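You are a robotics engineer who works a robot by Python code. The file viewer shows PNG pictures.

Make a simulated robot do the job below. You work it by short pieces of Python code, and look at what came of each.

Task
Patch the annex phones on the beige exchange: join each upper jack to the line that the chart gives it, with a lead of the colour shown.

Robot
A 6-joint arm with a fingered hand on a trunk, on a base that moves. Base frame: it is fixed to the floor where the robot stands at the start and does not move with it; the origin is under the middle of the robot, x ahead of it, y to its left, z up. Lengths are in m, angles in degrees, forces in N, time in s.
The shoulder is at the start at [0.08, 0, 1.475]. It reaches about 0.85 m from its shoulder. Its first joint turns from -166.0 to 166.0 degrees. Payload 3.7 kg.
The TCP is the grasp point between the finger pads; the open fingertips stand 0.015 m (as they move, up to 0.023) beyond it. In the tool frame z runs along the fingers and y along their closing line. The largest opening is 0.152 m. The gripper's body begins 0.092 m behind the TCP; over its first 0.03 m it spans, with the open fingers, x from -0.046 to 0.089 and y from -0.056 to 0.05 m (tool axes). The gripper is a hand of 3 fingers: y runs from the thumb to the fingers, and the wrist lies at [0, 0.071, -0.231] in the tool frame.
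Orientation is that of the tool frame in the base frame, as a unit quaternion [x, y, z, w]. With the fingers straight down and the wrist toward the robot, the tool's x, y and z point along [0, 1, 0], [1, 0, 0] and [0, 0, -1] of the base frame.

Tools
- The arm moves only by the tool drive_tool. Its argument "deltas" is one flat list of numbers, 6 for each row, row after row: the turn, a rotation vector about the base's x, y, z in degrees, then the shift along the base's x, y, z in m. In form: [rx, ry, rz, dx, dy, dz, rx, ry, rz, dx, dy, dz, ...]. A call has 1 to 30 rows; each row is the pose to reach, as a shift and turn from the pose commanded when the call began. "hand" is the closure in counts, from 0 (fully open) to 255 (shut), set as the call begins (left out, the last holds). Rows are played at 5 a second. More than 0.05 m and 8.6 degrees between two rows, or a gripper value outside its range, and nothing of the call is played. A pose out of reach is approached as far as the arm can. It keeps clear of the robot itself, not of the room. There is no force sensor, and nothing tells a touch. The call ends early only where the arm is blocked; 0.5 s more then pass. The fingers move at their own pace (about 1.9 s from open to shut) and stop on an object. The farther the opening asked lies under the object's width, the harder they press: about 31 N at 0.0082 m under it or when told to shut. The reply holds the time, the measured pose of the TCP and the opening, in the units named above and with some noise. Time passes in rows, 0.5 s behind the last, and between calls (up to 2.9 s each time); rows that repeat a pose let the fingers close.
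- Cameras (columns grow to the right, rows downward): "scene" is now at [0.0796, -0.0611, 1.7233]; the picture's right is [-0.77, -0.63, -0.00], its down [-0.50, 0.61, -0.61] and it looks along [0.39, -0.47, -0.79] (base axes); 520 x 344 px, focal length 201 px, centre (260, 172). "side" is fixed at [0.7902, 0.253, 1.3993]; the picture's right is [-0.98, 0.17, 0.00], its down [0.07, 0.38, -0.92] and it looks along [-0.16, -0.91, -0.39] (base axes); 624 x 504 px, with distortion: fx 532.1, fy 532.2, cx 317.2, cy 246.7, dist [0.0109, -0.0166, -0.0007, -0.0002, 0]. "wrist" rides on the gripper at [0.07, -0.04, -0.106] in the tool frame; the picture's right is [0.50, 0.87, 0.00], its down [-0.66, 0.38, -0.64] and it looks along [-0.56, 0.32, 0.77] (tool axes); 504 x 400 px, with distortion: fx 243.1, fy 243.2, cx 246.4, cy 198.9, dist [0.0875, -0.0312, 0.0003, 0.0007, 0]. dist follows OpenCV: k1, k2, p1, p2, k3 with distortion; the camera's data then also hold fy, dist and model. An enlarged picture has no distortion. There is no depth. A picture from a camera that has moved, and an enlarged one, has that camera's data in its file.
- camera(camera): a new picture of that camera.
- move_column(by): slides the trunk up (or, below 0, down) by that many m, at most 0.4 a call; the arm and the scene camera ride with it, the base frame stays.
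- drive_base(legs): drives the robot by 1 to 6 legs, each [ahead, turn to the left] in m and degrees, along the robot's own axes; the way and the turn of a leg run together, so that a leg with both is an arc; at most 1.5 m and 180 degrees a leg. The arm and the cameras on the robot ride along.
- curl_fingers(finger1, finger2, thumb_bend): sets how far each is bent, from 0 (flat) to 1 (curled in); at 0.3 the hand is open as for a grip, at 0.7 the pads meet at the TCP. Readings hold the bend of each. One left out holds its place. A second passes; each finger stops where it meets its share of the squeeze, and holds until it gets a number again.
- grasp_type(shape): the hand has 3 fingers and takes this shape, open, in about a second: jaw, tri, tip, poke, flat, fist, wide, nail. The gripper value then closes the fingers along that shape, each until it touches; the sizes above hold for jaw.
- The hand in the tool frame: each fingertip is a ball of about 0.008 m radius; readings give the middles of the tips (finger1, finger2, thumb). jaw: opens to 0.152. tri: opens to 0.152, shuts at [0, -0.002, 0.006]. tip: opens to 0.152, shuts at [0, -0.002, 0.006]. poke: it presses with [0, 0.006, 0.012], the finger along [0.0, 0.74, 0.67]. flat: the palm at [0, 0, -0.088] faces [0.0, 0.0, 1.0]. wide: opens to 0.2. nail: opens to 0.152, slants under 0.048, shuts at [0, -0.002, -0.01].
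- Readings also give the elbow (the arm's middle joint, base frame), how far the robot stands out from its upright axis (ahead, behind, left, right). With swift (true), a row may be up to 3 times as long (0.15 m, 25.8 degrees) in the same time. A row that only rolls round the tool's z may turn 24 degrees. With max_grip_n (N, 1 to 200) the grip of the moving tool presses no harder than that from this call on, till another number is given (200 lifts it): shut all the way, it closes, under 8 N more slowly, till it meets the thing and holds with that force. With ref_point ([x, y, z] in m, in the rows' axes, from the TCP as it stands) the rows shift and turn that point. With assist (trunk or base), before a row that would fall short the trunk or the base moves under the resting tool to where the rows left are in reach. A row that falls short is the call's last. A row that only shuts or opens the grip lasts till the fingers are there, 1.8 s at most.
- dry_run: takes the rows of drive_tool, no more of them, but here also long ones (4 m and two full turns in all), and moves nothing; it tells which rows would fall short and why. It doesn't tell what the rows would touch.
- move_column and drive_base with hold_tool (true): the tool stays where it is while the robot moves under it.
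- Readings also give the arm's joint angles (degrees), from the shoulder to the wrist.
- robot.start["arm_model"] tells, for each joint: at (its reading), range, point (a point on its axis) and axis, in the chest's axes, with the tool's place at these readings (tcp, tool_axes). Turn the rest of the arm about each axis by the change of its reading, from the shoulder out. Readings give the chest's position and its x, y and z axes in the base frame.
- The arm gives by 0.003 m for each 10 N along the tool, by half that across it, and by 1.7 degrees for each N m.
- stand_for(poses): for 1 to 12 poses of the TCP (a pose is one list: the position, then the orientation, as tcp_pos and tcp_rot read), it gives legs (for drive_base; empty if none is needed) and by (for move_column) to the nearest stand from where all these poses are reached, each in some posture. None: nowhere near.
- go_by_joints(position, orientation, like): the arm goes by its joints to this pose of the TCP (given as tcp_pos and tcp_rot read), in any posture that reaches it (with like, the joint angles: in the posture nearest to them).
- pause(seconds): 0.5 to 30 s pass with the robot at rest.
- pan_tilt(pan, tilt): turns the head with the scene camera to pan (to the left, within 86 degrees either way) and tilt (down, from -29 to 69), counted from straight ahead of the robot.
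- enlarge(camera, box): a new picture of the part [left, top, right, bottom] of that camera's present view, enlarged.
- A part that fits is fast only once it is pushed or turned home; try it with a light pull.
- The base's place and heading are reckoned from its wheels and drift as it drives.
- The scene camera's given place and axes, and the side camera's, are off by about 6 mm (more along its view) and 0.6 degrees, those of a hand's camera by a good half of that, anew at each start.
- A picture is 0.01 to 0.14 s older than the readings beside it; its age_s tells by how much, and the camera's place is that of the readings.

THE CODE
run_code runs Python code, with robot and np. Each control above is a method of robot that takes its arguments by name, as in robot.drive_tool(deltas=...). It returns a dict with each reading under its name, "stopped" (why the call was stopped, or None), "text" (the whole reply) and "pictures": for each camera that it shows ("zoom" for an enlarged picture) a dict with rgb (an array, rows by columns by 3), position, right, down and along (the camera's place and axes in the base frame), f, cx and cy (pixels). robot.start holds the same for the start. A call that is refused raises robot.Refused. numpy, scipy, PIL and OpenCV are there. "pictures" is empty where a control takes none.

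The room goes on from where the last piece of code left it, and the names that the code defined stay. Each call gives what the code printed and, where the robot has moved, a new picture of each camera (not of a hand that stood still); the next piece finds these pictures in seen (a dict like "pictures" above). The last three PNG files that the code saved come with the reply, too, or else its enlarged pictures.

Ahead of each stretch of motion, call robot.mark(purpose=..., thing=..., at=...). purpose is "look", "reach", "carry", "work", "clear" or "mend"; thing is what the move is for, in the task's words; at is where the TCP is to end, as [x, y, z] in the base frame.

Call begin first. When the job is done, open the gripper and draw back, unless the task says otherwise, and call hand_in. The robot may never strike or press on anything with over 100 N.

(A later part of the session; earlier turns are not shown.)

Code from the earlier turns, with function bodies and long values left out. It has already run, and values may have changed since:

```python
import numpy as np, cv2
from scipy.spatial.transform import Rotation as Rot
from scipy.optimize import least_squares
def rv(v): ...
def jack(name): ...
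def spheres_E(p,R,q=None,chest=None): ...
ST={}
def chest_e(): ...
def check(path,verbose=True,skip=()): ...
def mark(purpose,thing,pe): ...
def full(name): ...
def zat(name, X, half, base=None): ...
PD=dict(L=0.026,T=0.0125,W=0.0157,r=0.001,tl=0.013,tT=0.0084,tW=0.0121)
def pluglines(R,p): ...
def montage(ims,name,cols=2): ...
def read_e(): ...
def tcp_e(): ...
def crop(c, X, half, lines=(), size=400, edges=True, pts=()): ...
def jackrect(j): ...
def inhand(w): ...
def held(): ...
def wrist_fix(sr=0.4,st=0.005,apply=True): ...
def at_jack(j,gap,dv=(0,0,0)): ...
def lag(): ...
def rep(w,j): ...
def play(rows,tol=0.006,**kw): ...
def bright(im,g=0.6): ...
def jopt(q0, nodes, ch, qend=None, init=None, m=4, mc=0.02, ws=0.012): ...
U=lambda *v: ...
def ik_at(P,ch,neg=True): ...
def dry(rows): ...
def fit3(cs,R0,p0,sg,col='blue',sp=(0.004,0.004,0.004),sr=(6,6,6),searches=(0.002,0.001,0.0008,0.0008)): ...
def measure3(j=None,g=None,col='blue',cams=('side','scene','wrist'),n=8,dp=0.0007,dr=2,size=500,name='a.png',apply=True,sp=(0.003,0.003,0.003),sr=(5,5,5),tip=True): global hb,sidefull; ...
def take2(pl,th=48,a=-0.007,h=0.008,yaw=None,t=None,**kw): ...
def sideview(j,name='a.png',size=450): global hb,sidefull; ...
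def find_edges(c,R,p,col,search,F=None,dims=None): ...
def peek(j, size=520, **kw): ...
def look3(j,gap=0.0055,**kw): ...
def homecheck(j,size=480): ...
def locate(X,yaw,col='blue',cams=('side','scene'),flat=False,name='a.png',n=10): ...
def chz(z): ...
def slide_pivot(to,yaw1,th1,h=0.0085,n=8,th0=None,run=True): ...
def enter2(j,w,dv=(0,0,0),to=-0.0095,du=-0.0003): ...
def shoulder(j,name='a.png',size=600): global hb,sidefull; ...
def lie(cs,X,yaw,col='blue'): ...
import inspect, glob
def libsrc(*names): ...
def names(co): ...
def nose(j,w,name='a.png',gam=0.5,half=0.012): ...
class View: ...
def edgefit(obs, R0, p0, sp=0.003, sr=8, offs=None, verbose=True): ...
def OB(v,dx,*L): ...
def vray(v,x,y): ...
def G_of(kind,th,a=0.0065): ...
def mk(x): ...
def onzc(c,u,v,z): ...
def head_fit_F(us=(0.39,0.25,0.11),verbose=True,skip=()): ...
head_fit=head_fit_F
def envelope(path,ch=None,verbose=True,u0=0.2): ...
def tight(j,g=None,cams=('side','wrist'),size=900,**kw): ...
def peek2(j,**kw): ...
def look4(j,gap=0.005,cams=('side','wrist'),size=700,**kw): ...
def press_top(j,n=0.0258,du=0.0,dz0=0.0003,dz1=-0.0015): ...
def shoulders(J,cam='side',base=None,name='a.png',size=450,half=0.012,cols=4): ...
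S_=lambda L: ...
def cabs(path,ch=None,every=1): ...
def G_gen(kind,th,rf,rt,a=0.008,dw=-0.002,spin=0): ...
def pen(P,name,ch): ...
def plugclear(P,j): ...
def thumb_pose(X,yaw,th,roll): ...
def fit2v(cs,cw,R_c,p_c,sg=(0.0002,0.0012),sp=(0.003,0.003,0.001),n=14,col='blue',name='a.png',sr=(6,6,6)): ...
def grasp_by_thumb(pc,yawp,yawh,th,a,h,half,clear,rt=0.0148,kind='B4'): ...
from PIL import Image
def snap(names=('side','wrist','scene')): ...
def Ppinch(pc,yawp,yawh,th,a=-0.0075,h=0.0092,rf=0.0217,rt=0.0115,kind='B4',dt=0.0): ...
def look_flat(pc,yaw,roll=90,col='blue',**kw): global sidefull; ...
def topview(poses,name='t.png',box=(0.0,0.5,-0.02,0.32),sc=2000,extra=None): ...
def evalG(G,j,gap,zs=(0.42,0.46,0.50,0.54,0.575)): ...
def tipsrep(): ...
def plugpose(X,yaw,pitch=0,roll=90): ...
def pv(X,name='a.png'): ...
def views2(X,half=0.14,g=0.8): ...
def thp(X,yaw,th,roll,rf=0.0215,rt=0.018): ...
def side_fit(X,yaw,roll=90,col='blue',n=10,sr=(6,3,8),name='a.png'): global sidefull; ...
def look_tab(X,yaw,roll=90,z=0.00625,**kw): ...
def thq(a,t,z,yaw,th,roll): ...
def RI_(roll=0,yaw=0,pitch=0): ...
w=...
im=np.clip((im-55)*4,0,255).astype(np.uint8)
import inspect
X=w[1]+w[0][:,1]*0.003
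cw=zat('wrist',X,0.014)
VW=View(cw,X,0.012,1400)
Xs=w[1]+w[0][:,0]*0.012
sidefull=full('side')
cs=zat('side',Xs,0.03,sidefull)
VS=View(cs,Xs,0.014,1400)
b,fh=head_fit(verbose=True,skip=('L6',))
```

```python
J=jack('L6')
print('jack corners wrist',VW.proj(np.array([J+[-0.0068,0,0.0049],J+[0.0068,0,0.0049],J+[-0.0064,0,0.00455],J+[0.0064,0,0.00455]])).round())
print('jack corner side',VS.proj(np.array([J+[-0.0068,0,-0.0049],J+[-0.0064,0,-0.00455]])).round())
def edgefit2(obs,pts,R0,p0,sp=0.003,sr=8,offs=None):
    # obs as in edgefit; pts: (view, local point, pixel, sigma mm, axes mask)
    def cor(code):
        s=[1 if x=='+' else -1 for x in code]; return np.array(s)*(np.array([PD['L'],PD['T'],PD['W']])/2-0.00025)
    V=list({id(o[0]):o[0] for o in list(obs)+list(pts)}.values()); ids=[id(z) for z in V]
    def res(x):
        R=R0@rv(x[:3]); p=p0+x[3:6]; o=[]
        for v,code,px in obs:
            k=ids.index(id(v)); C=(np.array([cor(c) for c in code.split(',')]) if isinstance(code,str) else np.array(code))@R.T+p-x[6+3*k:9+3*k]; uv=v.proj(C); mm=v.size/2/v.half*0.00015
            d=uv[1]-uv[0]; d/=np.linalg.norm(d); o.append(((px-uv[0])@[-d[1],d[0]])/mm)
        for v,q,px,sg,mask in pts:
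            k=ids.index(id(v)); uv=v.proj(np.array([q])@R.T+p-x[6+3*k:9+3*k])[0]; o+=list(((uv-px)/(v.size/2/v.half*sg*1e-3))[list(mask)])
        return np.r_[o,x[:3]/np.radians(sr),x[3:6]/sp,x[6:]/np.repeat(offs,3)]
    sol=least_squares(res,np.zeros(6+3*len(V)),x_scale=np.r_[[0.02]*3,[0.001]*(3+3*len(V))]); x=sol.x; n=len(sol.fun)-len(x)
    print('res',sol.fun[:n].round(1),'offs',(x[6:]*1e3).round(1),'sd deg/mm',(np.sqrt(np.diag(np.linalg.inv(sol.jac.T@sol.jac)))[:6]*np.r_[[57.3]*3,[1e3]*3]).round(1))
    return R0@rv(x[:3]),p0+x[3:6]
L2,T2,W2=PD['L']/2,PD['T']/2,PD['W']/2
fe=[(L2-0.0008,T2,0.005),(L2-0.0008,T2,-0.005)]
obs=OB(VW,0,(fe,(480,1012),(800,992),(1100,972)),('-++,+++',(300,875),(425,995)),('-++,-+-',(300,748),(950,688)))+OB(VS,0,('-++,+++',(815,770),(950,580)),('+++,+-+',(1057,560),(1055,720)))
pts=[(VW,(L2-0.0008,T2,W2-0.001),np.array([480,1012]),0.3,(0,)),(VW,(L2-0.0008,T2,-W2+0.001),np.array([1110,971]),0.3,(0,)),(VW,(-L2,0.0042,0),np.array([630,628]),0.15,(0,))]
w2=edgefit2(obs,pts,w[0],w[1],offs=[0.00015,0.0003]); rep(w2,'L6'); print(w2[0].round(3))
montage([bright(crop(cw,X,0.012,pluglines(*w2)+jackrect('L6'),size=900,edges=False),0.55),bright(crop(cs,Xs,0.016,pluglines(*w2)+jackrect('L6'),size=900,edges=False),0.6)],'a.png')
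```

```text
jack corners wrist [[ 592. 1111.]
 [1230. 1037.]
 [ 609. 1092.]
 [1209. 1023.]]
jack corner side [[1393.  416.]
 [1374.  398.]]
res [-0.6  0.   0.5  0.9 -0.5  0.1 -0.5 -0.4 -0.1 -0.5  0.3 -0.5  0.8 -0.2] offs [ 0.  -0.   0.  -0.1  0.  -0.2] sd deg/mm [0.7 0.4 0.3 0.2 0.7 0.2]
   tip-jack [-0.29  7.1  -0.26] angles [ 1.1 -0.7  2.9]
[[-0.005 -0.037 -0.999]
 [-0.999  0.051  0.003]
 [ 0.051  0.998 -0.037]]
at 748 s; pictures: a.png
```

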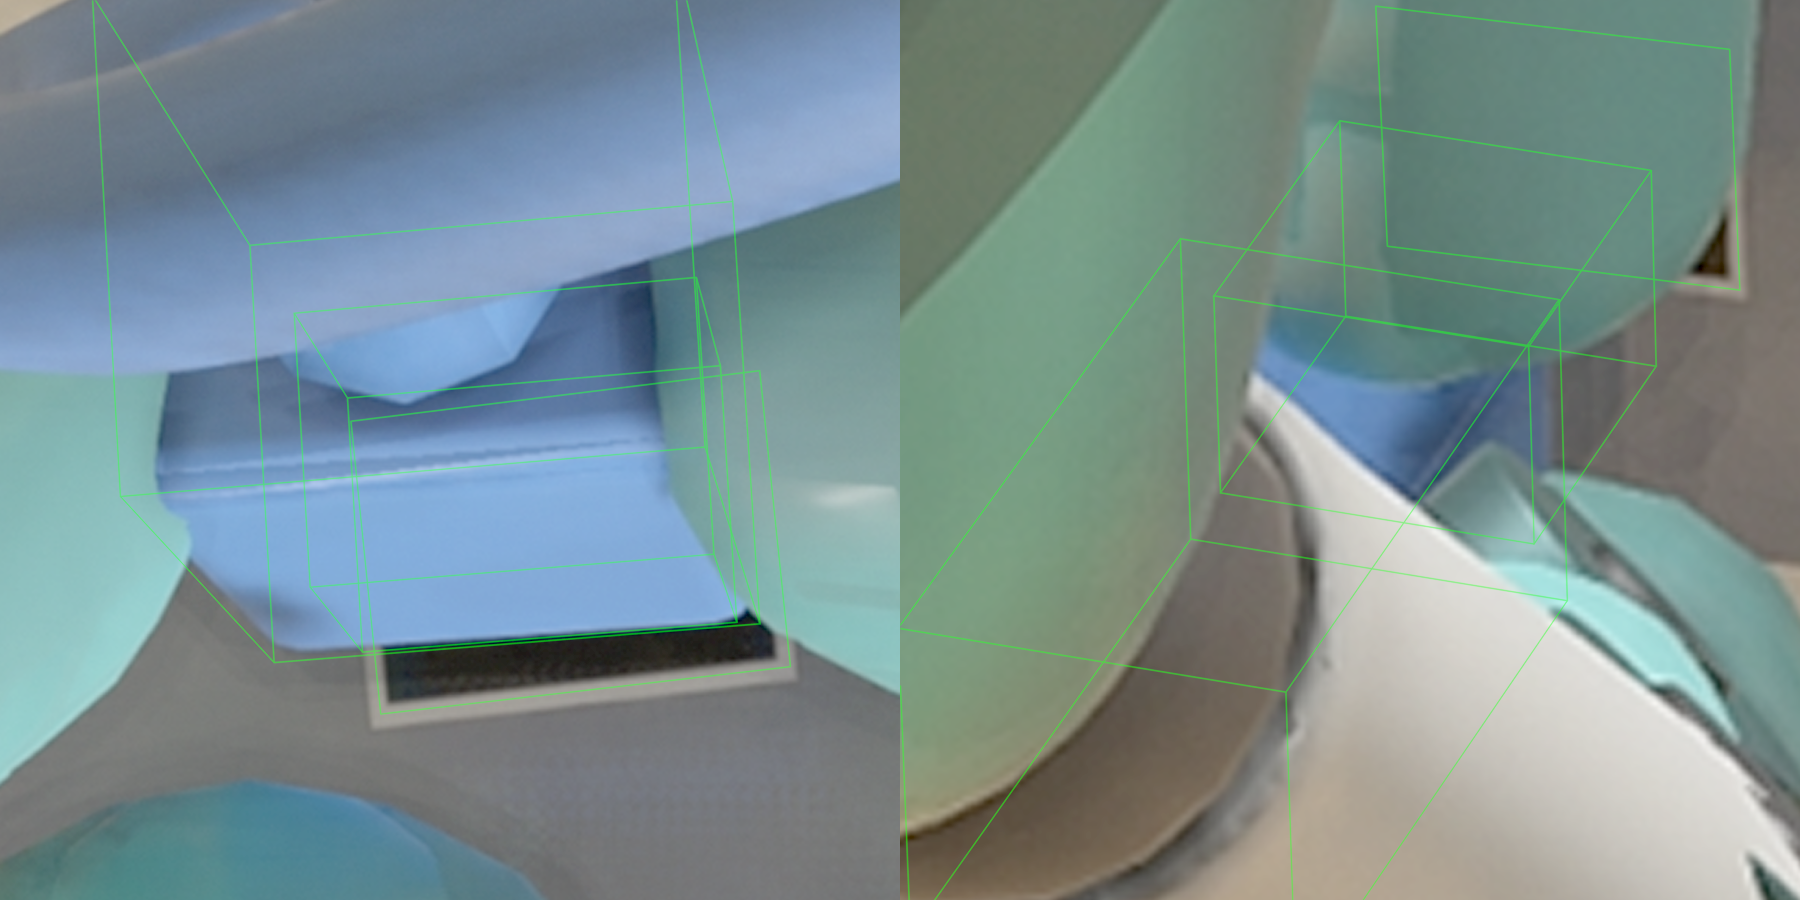

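```python
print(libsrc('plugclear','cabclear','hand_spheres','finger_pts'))
inhand(w2)
for roll,yaw,pitch in [(2.1,0,2.9),(1.5,0,1.0),(1.5,0,2.0),(0,0,0),(3,0,1)]:
    ST['RI']=RI_(roll,yaw,pitch)
    for gap in (0.0015,-0.003,-0.007,-0.0085):
        p,R=at_jack('L6',gap,(0,0,0.00025))
        try: print(roll,yaw,pitch,gap,ST['RI'][:,0].round(3),plugclear([(p,R)]))
        except Exception as e: print(e); break
```

```text
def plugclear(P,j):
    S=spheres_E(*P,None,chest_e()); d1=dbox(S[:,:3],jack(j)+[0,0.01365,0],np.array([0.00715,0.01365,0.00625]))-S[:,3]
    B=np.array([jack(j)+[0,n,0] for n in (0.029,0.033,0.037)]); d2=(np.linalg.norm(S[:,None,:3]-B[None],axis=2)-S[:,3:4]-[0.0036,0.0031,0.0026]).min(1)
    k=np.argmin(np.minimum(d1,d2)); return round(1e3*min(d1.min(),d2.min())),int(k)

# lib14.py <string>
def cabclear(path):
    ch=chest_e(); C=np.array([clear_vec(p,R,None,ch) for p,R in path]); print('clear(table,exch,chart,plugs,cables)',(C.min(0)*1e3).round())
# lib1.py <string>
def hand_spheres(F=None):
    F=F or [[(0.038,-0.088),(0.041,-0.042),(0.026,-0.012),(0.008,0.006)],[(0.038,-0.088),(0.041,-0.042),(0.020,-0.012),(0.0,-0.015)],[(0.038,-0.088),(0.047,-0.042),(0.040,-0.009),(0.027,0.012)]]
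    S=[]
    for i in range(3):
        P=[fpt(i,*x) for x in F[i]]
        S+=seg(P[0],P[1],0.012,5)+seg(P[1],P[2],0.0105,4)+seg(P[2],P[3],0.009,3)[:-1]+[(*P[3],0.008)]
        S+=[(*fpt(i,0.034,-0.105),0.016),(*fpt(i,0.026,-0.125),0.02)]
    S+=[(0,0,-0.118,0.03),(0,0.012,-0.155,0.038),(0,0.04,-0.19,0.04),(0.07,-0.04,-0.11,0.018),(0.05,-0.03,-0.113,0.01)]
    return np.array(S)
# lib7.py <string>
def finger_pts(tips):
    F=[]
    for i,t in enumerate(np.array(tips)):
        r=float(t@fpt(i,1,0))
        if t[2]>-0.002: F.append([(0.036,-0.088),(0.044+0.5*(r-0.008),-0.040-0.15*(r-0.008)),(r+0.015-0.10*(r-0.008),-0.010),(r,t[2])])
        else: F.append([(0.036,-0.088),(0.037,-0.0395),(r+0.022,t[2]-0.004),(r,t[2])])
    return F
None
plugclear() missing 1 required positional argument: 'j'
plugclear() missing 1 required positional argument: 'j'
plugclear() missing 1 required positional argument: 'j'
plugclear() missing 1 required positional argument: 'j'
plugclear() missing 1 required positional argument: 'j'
at 748 s; pictures: none, as the robot has not moved
```

```python
for roll,yaw,pitch in [(2.1,0,2.9),(1.5,0,1.0),(1.5,0,2.0),(0,0,0),(3,0,1),(-1,0,1)]:
    ST['RI']=RI_(roll,yaw,pitch); o=[]
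    for gap in (0.0015,-0.003,-0.007,-0.0085):
        P=at_jack('L6',gap,(0,0,0.00025))
        S=spheres_E(*P,None,chest_e())
        o.append((plugclear(P,'406'),plugclear(P,'L5'),round(1e3*(S[:,1]-S[:,3])[S[:,2]<0.226].min(),1)))
    print(roll,yaw,pitch,ST['RI'][:,0].round(3),ST['RI'][:,1].round(3),o)
print(jack('L6'),jack('406'),jack('405'),jack('L5'))
```

```text
2.1 0 2.9 [-0.002 -0.999  0.051] [-0.037  0.051  0.998] [((5, 18), (15, 8), np.float64(21.4)), ((3, 18), (12, 8), np.float64(16.9)), ((0, 18), (10, 8), np.float64(12.9)), ((-1, 18), (9, 8), np.float64(11.4))]
1.5 0 1.0 [-0.    -1.     0.017] [-0.026  0.017  1.   ] [((3, 18), (15, 8), np.float64(20.0)), ((0, 18), (12, 8), np.float64(15.5)), ((-2, 18), (10, 8), np.float64(11.5)), ((-3, 18), (9, 8), np.float64(10.0))]
1.5 0 2.0 [-0.001 -0.999  0.035] [-0.026  0.035  0.999] [((4, 18), (15, 8), np.float64(20.8)), ((1, 18), (12, 8), np.float64(16.3)), ((-1, 18), (10, 8), np.float64(12.3)), ((-2, 18), (9, 8), np.float64(10.8))]
0 0 0 [ 0. -1.  0.] [0. 0. 1.] [((1, 17), (15, 8), np.float64(19.3)), ((-2, 17), (12, 8), np.float64(14.8)), ((-4, 18), (10, 8), np.float64(10.8)), ((-5, 18), (9, 8), np.float64(9.3))]
3 0 1 [-0.001 -1.     0.017] [-0.052  0.017  0.998] [((4, 18), (16, 8), np.float64(20.0)), ((1, 18), (13, 8), np.float64(15.5)), ((-1, 18), (11, 8), np.float64(11.5)), ((-2, 18), (10, 8), np.float64(10.0))]
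-1 0 1 [ 0.    -1.     0.017] [0.017 0.017 1.   ] [((1, 18), (14, 8), np.float64(20.0)), ((-1, 17), (11, 8), np.float64(15.5)), ((-4, 17), (9, 8), np.float64(11.5)), ((-4, 17), (9, 8), np.float64(10.0))]
[0.225  0.     0.0625] [0.225  0.     0.1521] [0.2708 0.     0.1521] [0.2708 0.     0.0625]
at 748 s; pictures: none, as the robot has not moved
```

```python
ST['RI']=RI_(0.8,0,1.3)
P1=at_jack('L6',0.0018,(0,0,0.00025))
mark('work','blue lead for 403-L6 into jack L6',at_jack('L6',-0.007)[0])
p,R=tcp_e()
path=[(0.5*(p+P1[0]),R@rv(0.6*Rot.from_matrix(R.T@P1[1]).as_rotvec())),P1]
print(check(path)[0]); play(path); lag()
f=wrist_fix(sr=0.2,st=0.002)
w=held(); rep(w,'L6')
X=w[1]+w[0][:,1]*0.003
cw=zat('wrist',X,0.014); VW=View(cw,X,0.012,1400)
Image.fromarray(bright(crop(cw,X,0.012,size=1400,edges=False),0.55)).save('a.png')
Xs=w[1]+w[0][:,0]*0.016
sidefull=full('side'); cs=zat('side',Xs,0.03,sidefull); VS=View(cs,Xs,0.014,1400)
Image.fromarray(bright(crop(cs,Xs,0.014,size=1400,edges=False),0.6)).save('b.png')
print('jack corners wrist',VW.proj(np.array([J+[-0.0064,0,0.00455],J+[0.0064,0,0.00455]])).round())
print('jack corner side',VS.proj(np.array([J+[-0.0064,0,-0.00455]])).round())
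```

```text
ok qmin [ -9.  22.  78. -36. -91. -28.] qmax [ -9.  23.  79. -36. -91. -27.] end [ -9.  23.  78. -36. -91. -28.] jump 1.6 {'table': 56, 'exch': 21, 'chart': 229, 'plugs': -3}
True
lag mm [ 0.1 -1.4  1.1] rot [ 0.4 -0.5  0.3] tips [[0.0186, 0.0099, 0.0066], [-0.0117, 0.0059, 0.0057], [-0.0008, -0.0111, 0.01]]
face: n 10 inl 10 med 0.65 rot [-0.06 -0.47  0.22] shift mm [-0.92 -0.6   0.51]
   tip-jack [-0.04  1.13  0.85] angles [0.5 0.2 0.1]
jack corners wrist [[ 537. 1019.]
 [1162.  955.]]
jack corner side [[1202.  707.]]
at 749 s; pictures: scene, wrist, side, a.png, b.png
```

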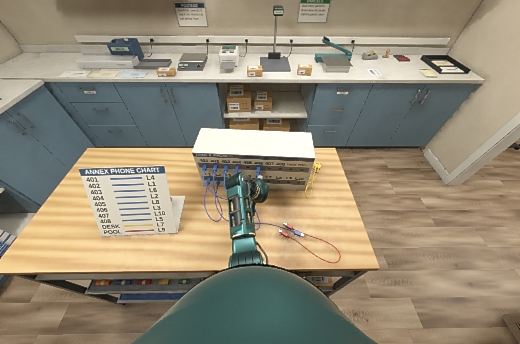

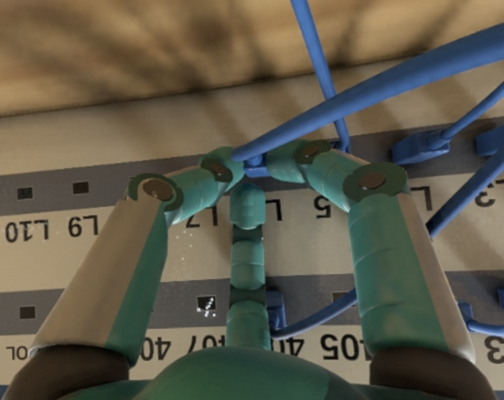

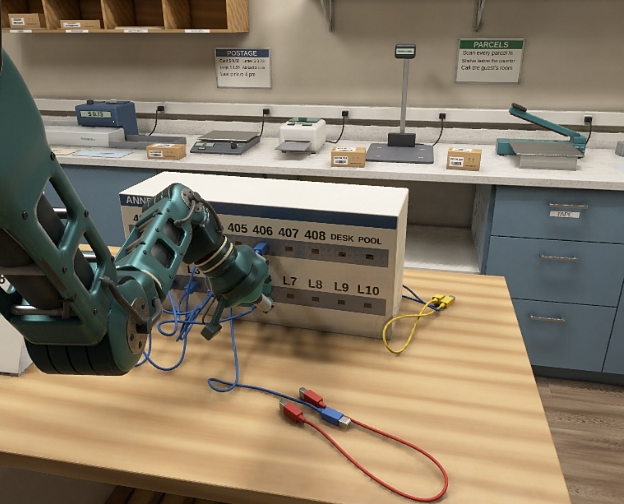

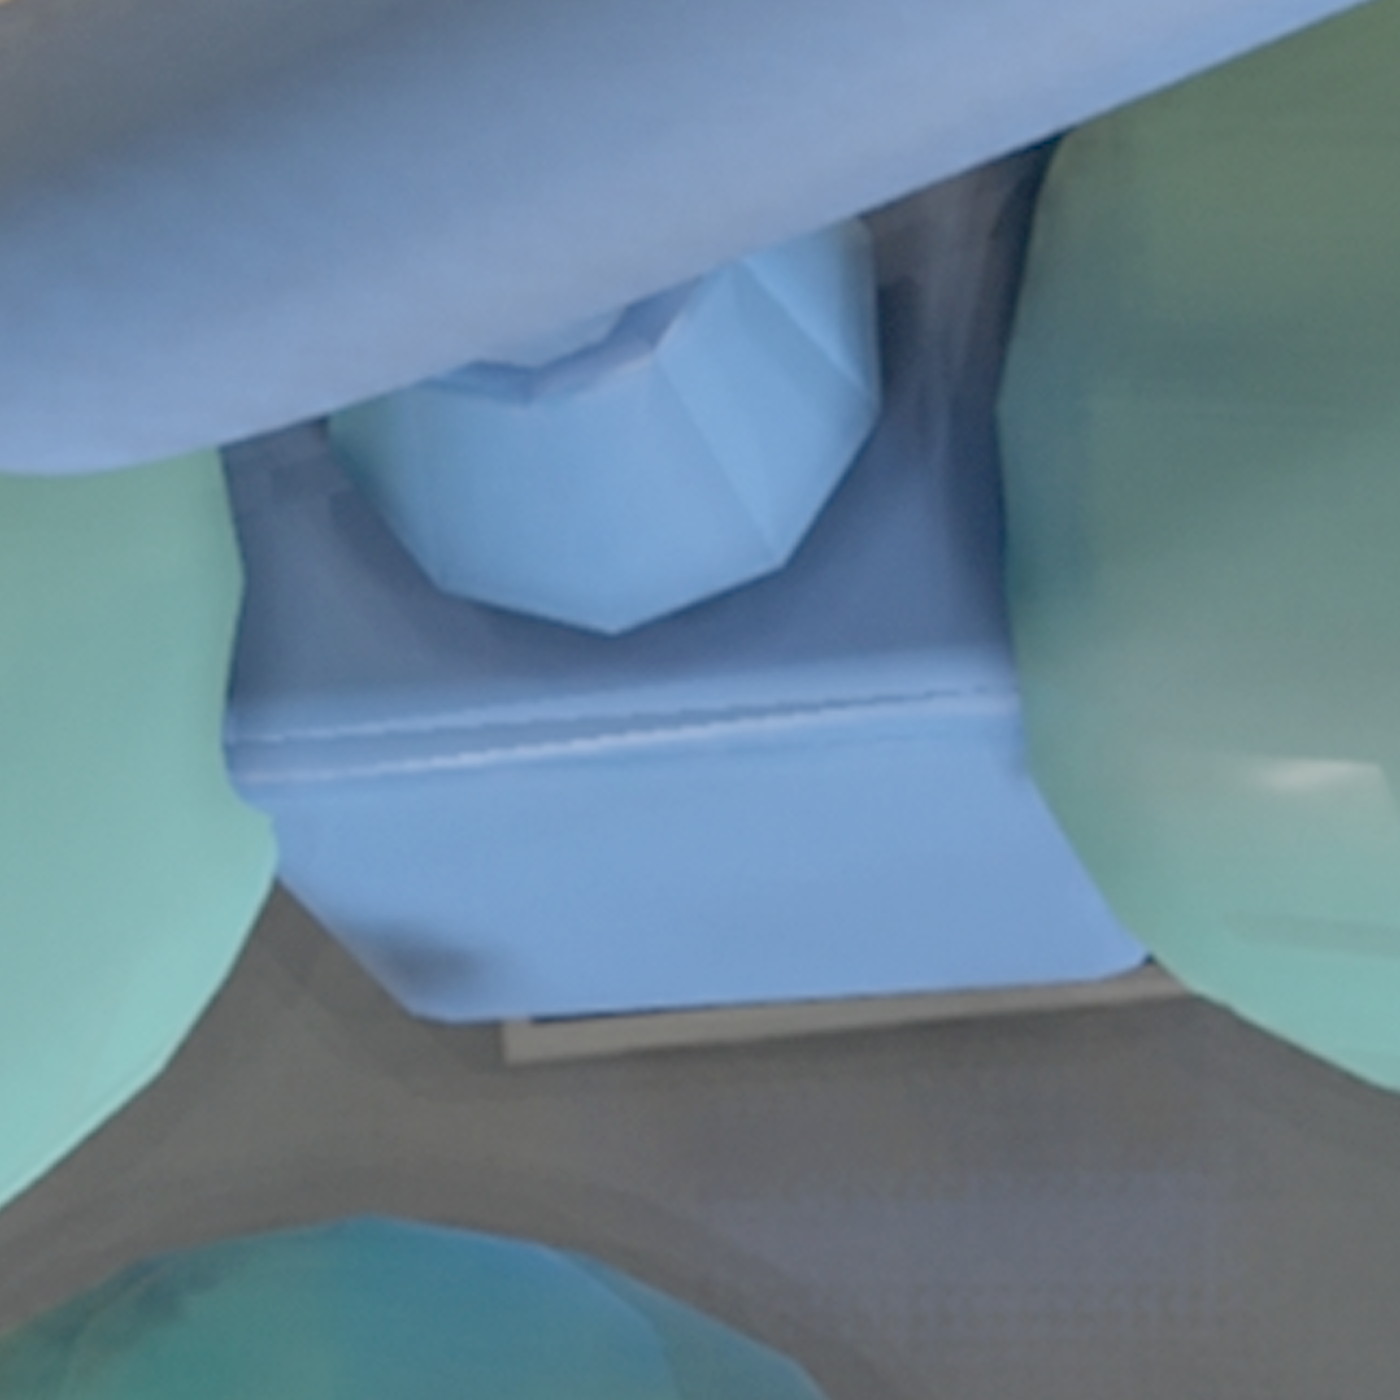

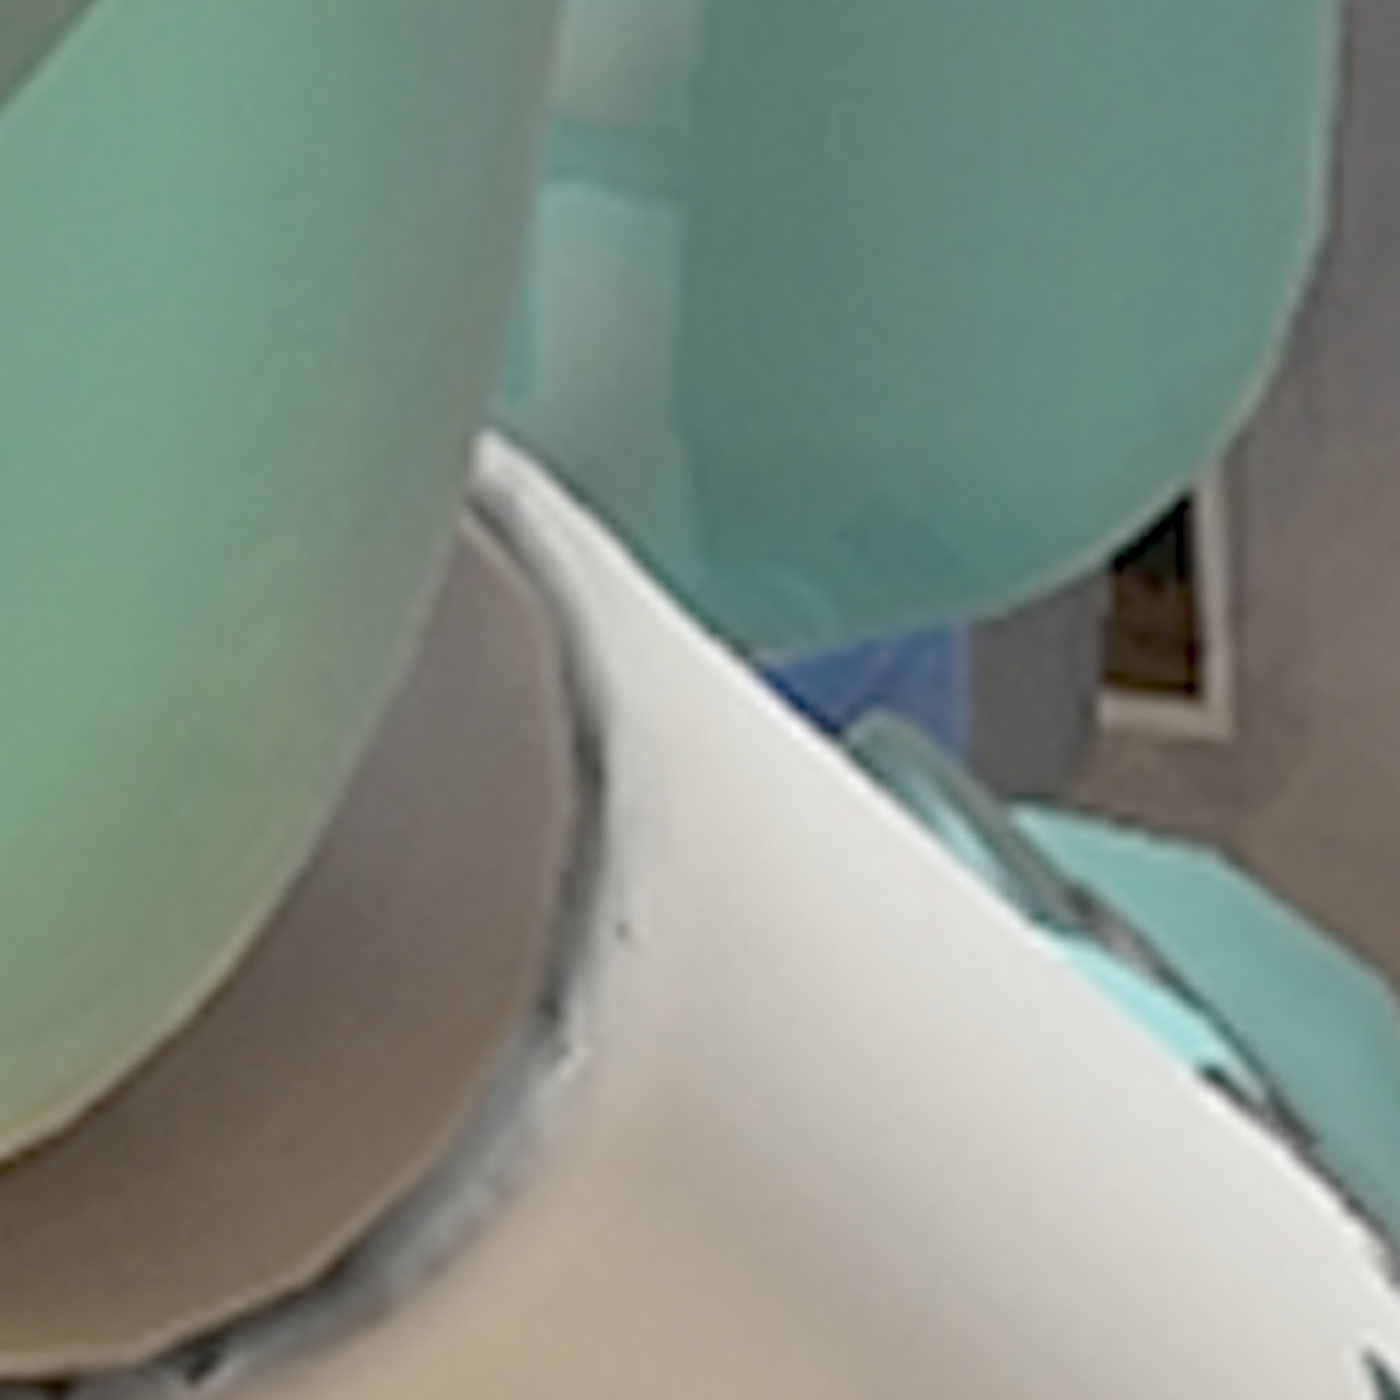

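```python
tl_=PD['tl']-0.0015; tT=PD['tT']/2; tW=PD['tW']/2
obs=OB(VW,-5,(fe,(465,1020),(800,998),(1090,975)),('-++,+++',(280,883),(405,1003)),('-++,-+-',(280,751),(930,691)))
obs+=OB(VS,-4,('-++,+++',(835,707),(900,642)),('+++,+-+',(972,640),(970,750)),([(L2+tl_,tT,tW),(L2+tl_,-tT,tW)],(1106,597),(1101,727)),([(L2,-tT,tW),(L2+tl_,-tT,tW)],(1095,757),(1060,802)))
pts=[(VW,(L2-0.0008,T2,W2-0.001),np.array([465,1022]),0.3,(0,)),(VW,(L2-0.0008,T2,-W2+0.001),np.array([1095,977]),0.3,(0,)),(VW,(-L2,0.0042,0),np.array([617,632]),0.15,(0,))]
w2=edgefit2(obs,pts,w[0],w[1],offs=[0.0001,0.0001]); rep(w2,'L6'); print(w2[0].round(3))
montage([bright(crop(cs,Xs+[0,-0.006,0],0.009,size=900,edges=False),0.5),bright(crop(cs,Xs+[0,-0.006,0],0.009,pluglines(*w2)+jackrect('L6'),size=900,edges=False),0.5)],'a.png')
w3=tight('L6',w2,name='b.png')
```

```text
res [-0.1  0.3  0.2  0.9 -0.1 -0.  -0.8 -1.6  0.4 -1.6 -0.9  0.7  1.8  0.7  0.3 -0.4  1.2 -0.8] offs [ 0. -0.  0. -0.  0. -0.] sd deg/mm [0.6 0.3 0.3 0.1 0.4 0.1]
   tip-jack [0.15 1.55 0.8 ] angles [ 0.7  0.5 -0. ]
[[ 0.008 -0.027 -1.   ]
 [-1.     0.022 -0.008]
 [ 0.022  0.999 -0.027]]
score 18.6 n [7, 15] med 0.38 offsets [[0.0, -0.0, 0.0], [-0.2, 0.0, -0.1]]
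   tip-jack [-0.17  2.75  1.94] angles [2.1 1.  3.6]
   pinch in plug [[-11.9, 3.8, -15.1], [-9.7, 5.0, 13.5]]
at 749 s; pictures: a.png, b.png
```

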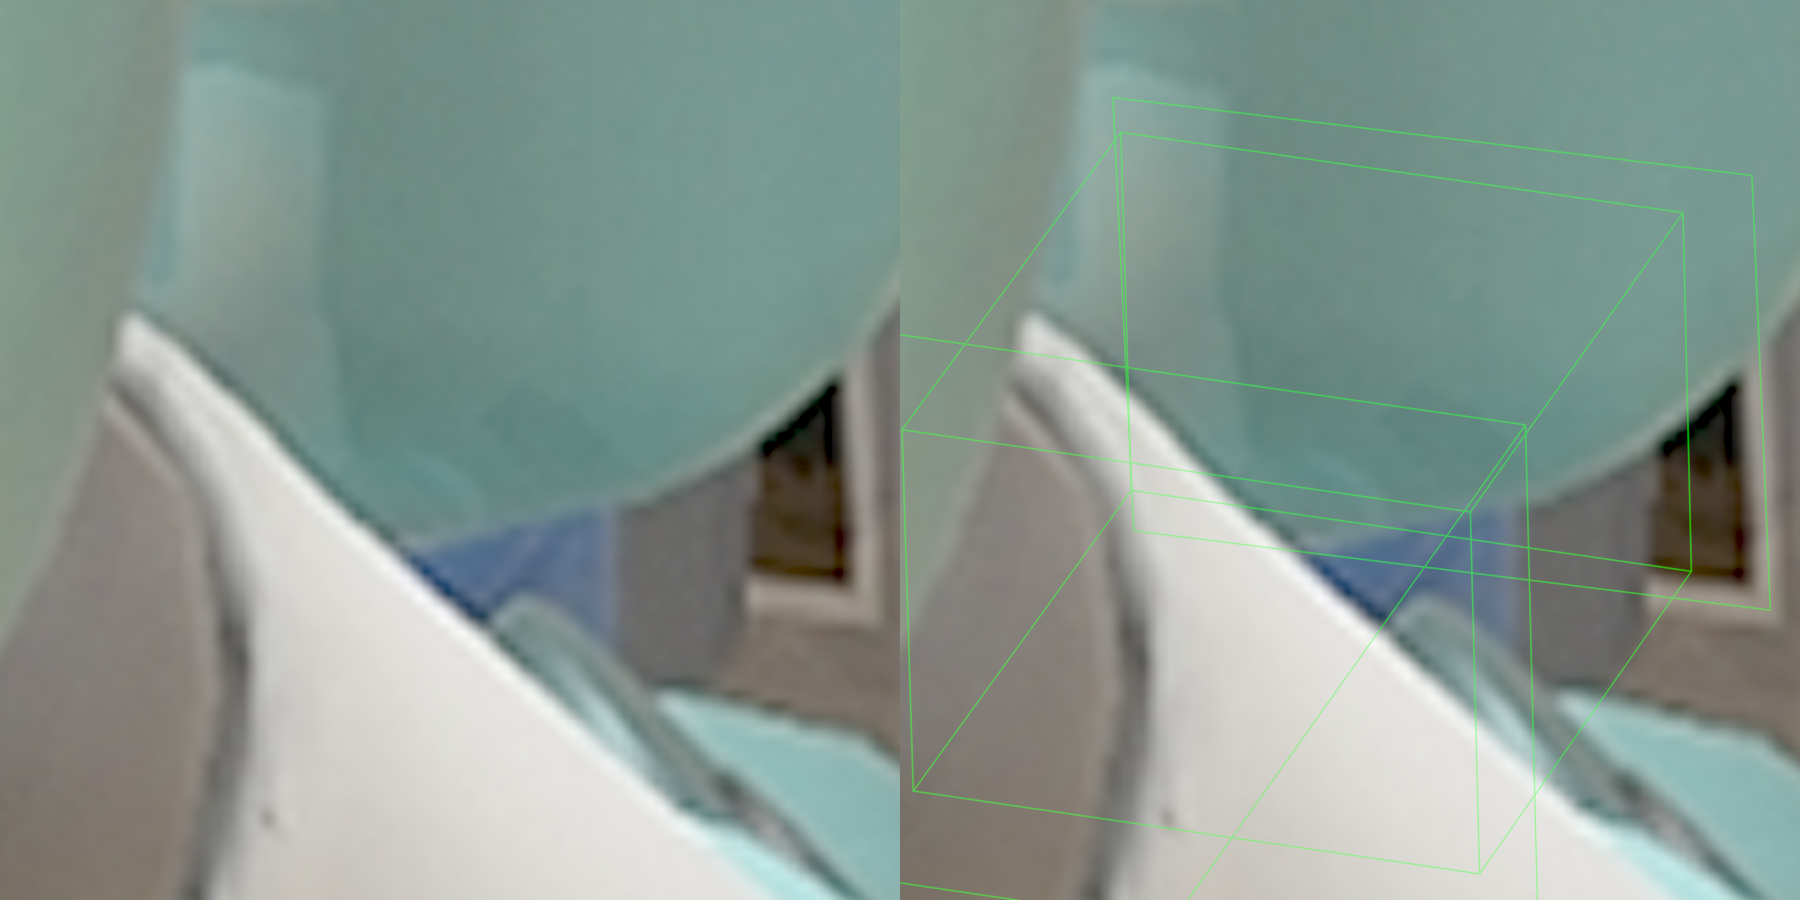

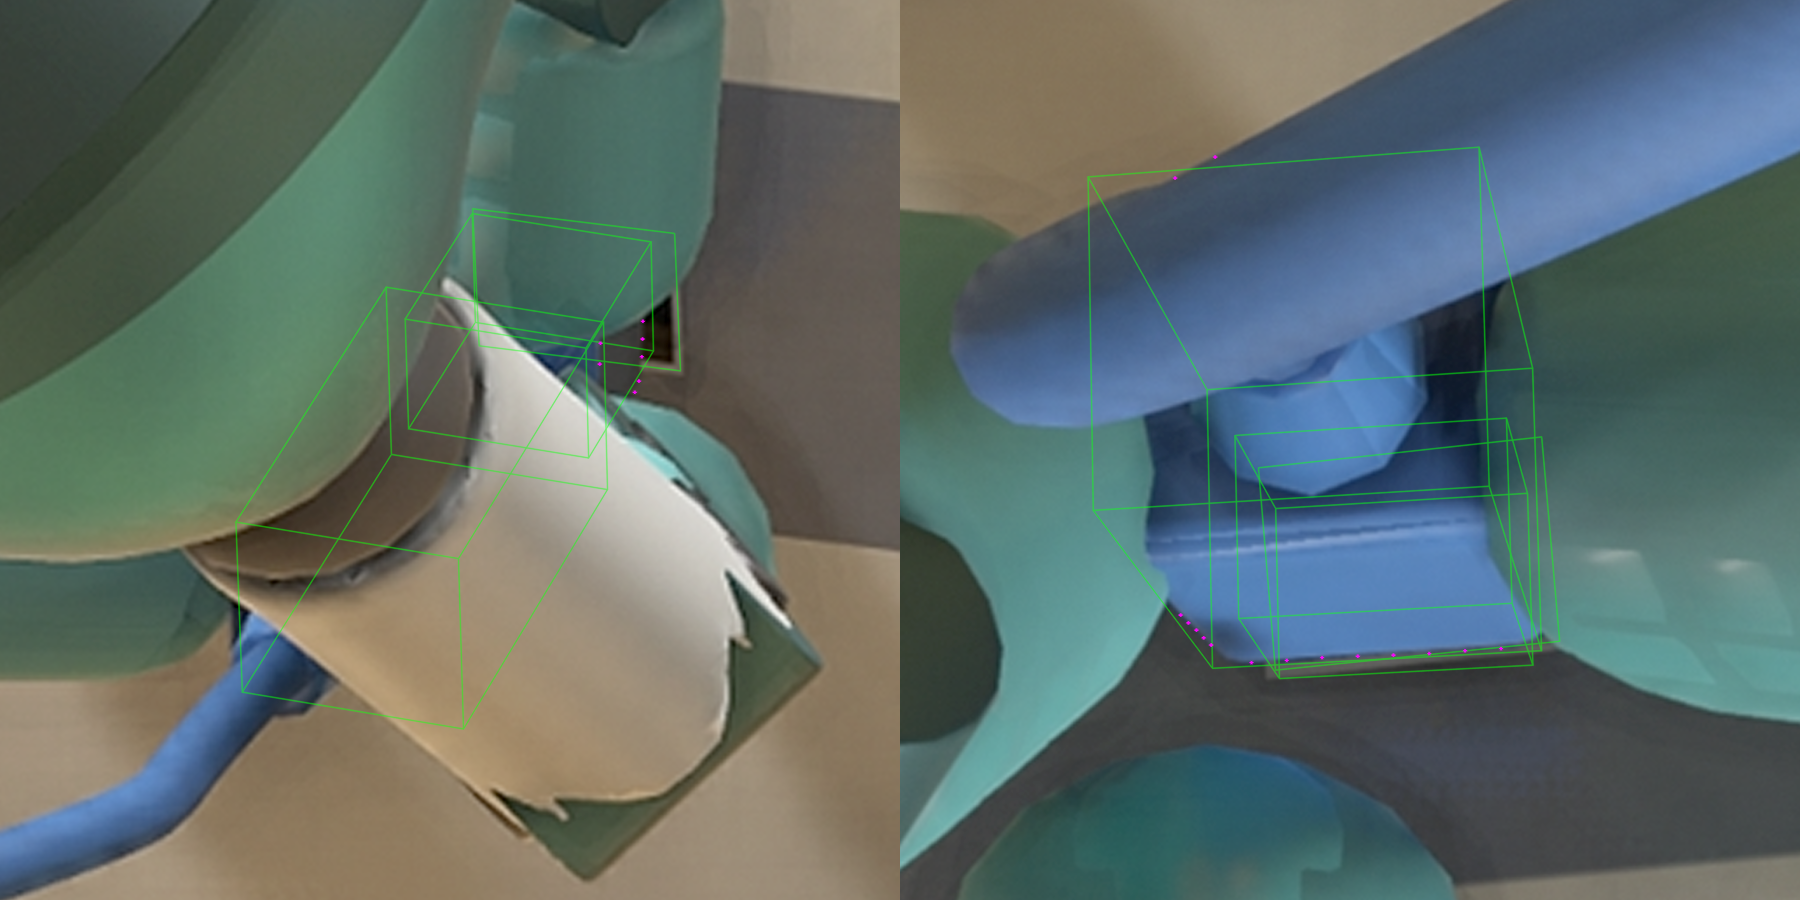

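```python
w=w2; inhand(w)
p,R=tcp_e(); e=jack('L6')+[0,0,0.0003]-(w[1]+w[0][:,0]*(PD['L']/2+PD['tl'])); print(e*1e3)
n0=read_e()[0][1]-p[1]
play([(p+[e[0],0.2*e[1],e[2]],R),(p+[e[0],e[1],e[2]],R),(p+[e[0],e[1]-0.004,e[2]],R)],tol=0.012); lag()
print('held back',1e3*(read_e()[0][1]-tcp_e()[0][1]-n0))
cmd0=ST['cmd']; tb0=ST['tbe'].copy(); wrist_fix(sr=0.2,st=0.003); w=held(); rep(w,'L6'); print('actual-cmd',((ST['cmd'][0]-cmd0[0])*1e3).round(2)); ST['act']=ST['cmd']; ST['cmd']=cmd0; ST['tbe']=tb0
ST['cmd']=ST['act']
X=w[1]+w[0][:,1]*0.003; cw=zat('wrist',X,0.014)
Xs=w[1]+w[0][:,0]*0.018; sidefull=full('side'); cs=zat('side',Xs,0.03,sidefull)
montage([bright(crop(cw,X,0.013,pluglines(*w)+jackrect('L6'),size=900,edges=False),0.55),bright(crop(cs,Xs,0.013,pluglines(*w)+jackrect('L6'),size=900,edges=False),0.5)],'a.png')
ST['cmd']=cmd0
```

```text
[-0.1538 -1.5544 -0.5041]
lag mm [-0.5  2.1 -0.5] rot [ 0.4 -0.1  0.1] tips [[0.0186, 0.0099, 0.0066], [-0.0117, 0.0059, 0.0057], [-0.0008, -0.0111, 0.01]]
held back 2.4943822959641873
face: n 9 inl 9 med 0.64 rot [ 0.02 -0.05  0.02] shift mm [ 0.12  1.52 -0.5 ]
   tip-jack [ 0.2  -2.48 -0.27] angles [ 0.8  0.5 -0.1]
actual-cmd [ 0.17  1.51 -0.56]
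at 750 s; pictures: scene, wrist, side, a.png
```

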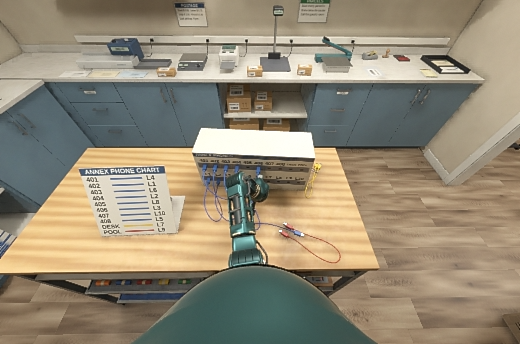

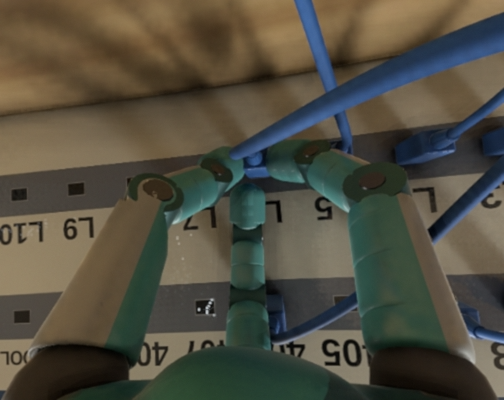

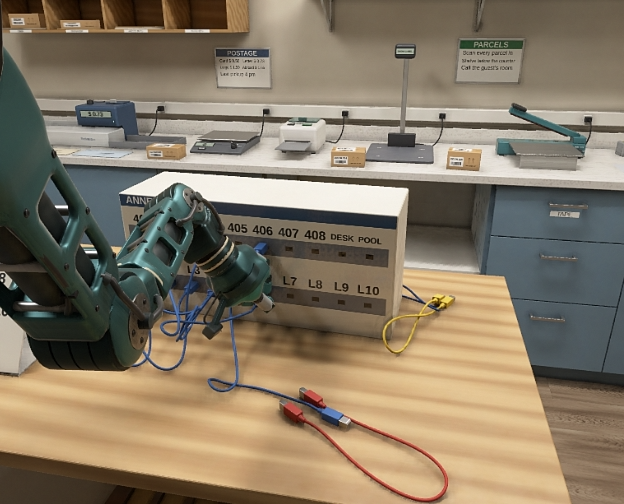

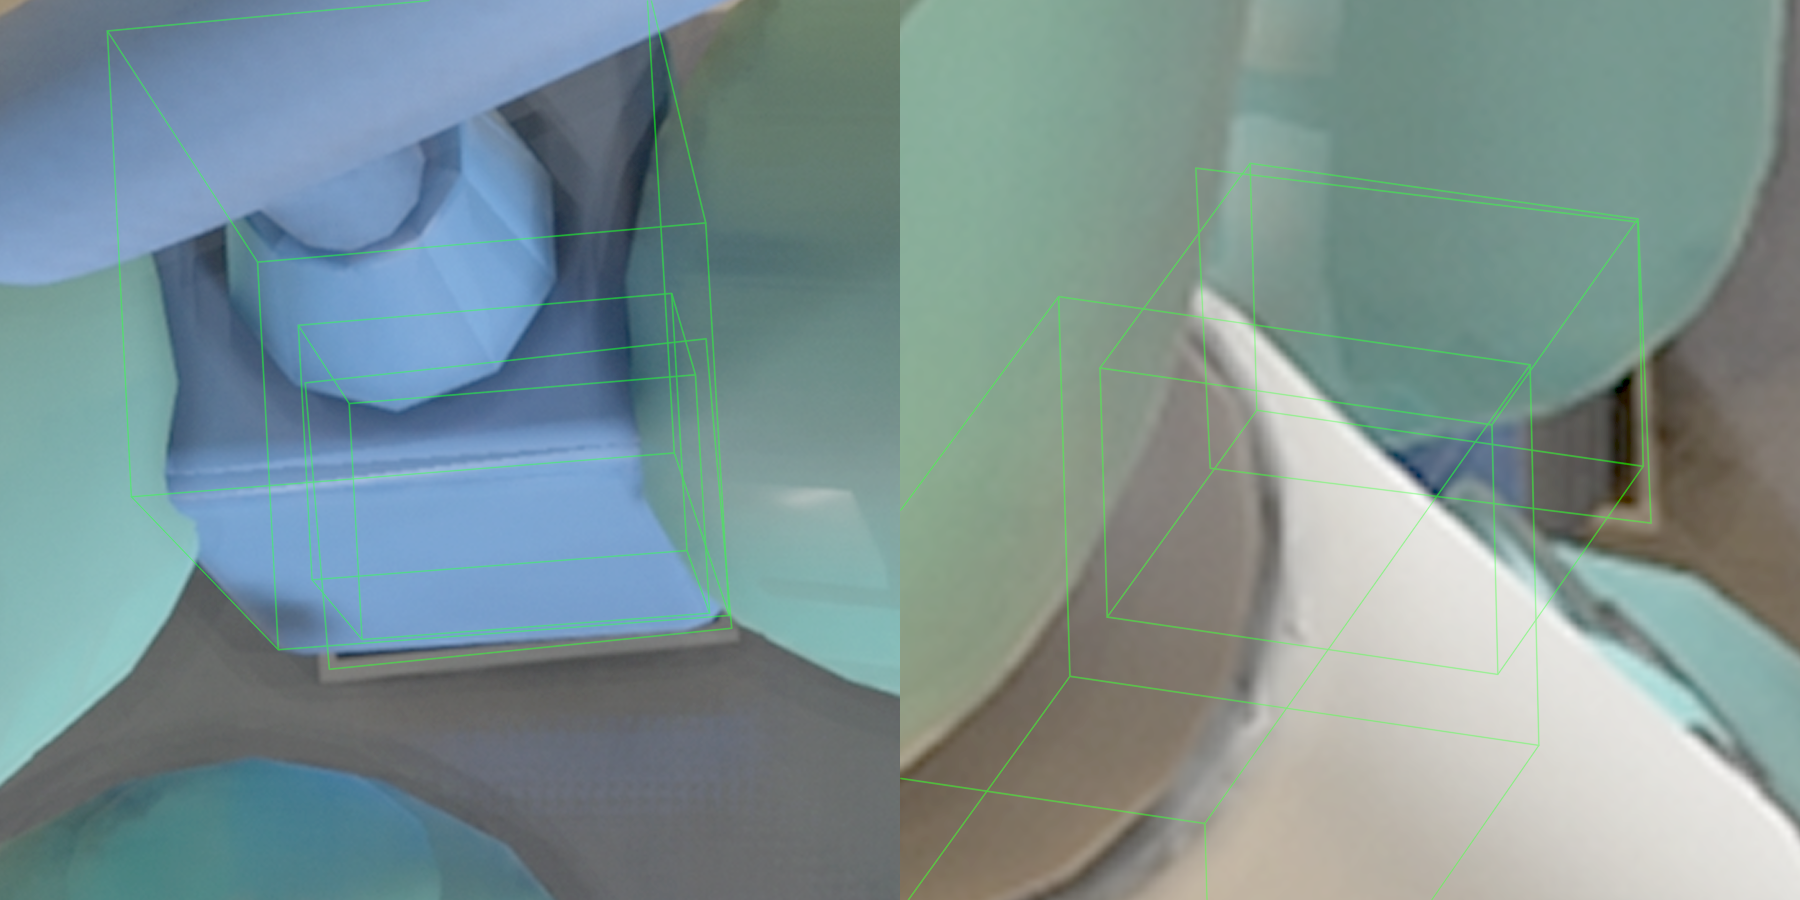

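```python
p,R=tcp_e()
play([(p+[-0.00005,-0.002,0.0002],R),(p+[-0.0001,-0.0045,0.0003],R)],tol=0.012); lag()
def inlook(j):
    cmd0=ST['cmd']; tb0=ST['tbe'].copy(); ST['cmd']=(cmd0[0]+[0,read_e()[0][1]-cmd0[0][1],0],cmd0[1]); wrist_fix(sr=0.2,st=0.003); w=held(); rep(w,j); print('actual-cmd',((ST['cmd'][0]-cmd0[0])*1e3).round(2)); ST['act']=ST['cmd']
    X=w[1]+w[0][:,1]*0.003; cw=zat('wrist',X,0.014)
    Xs=w[1]+w[0][:,0]*0.018; cs=zat('side',Xs,0.03)
    montage([bright(crop(cw,X,0.013,pluglines(*w)+jackrect(j),size=900,edges=False),0.55),bright(crop(cs,Xs,0.013,pluglines(*w)+jackrect(j),size=900,edges=False),0.5)],'a.png')
    ST['cmd']=cmd0; ST['tbe']=tb0; return w
w=inlook('L6')
```

```text
lag mm [ 0.4  3.  -0.5] rot [ 0.4 -0.   0.2] tips [[0.0186, 0.0099, 0.0066], [-0.0095, 0.0064, 0.0059], [-0.0008, -0.0111, 0.01]]
face: n 9 inl 9 med 0.78 rot [ 0.07 -0.05  0.03] shift mm [0.12 0.28 0.09]
   tip-jack [ 0.12 -5.22  0.47] angles [ 0.8  0.5 -0.1]
actual-cmd [ 0.19  3.26 -0.08]
at 751 s; pictures: scene, wrist, side, a.png
```

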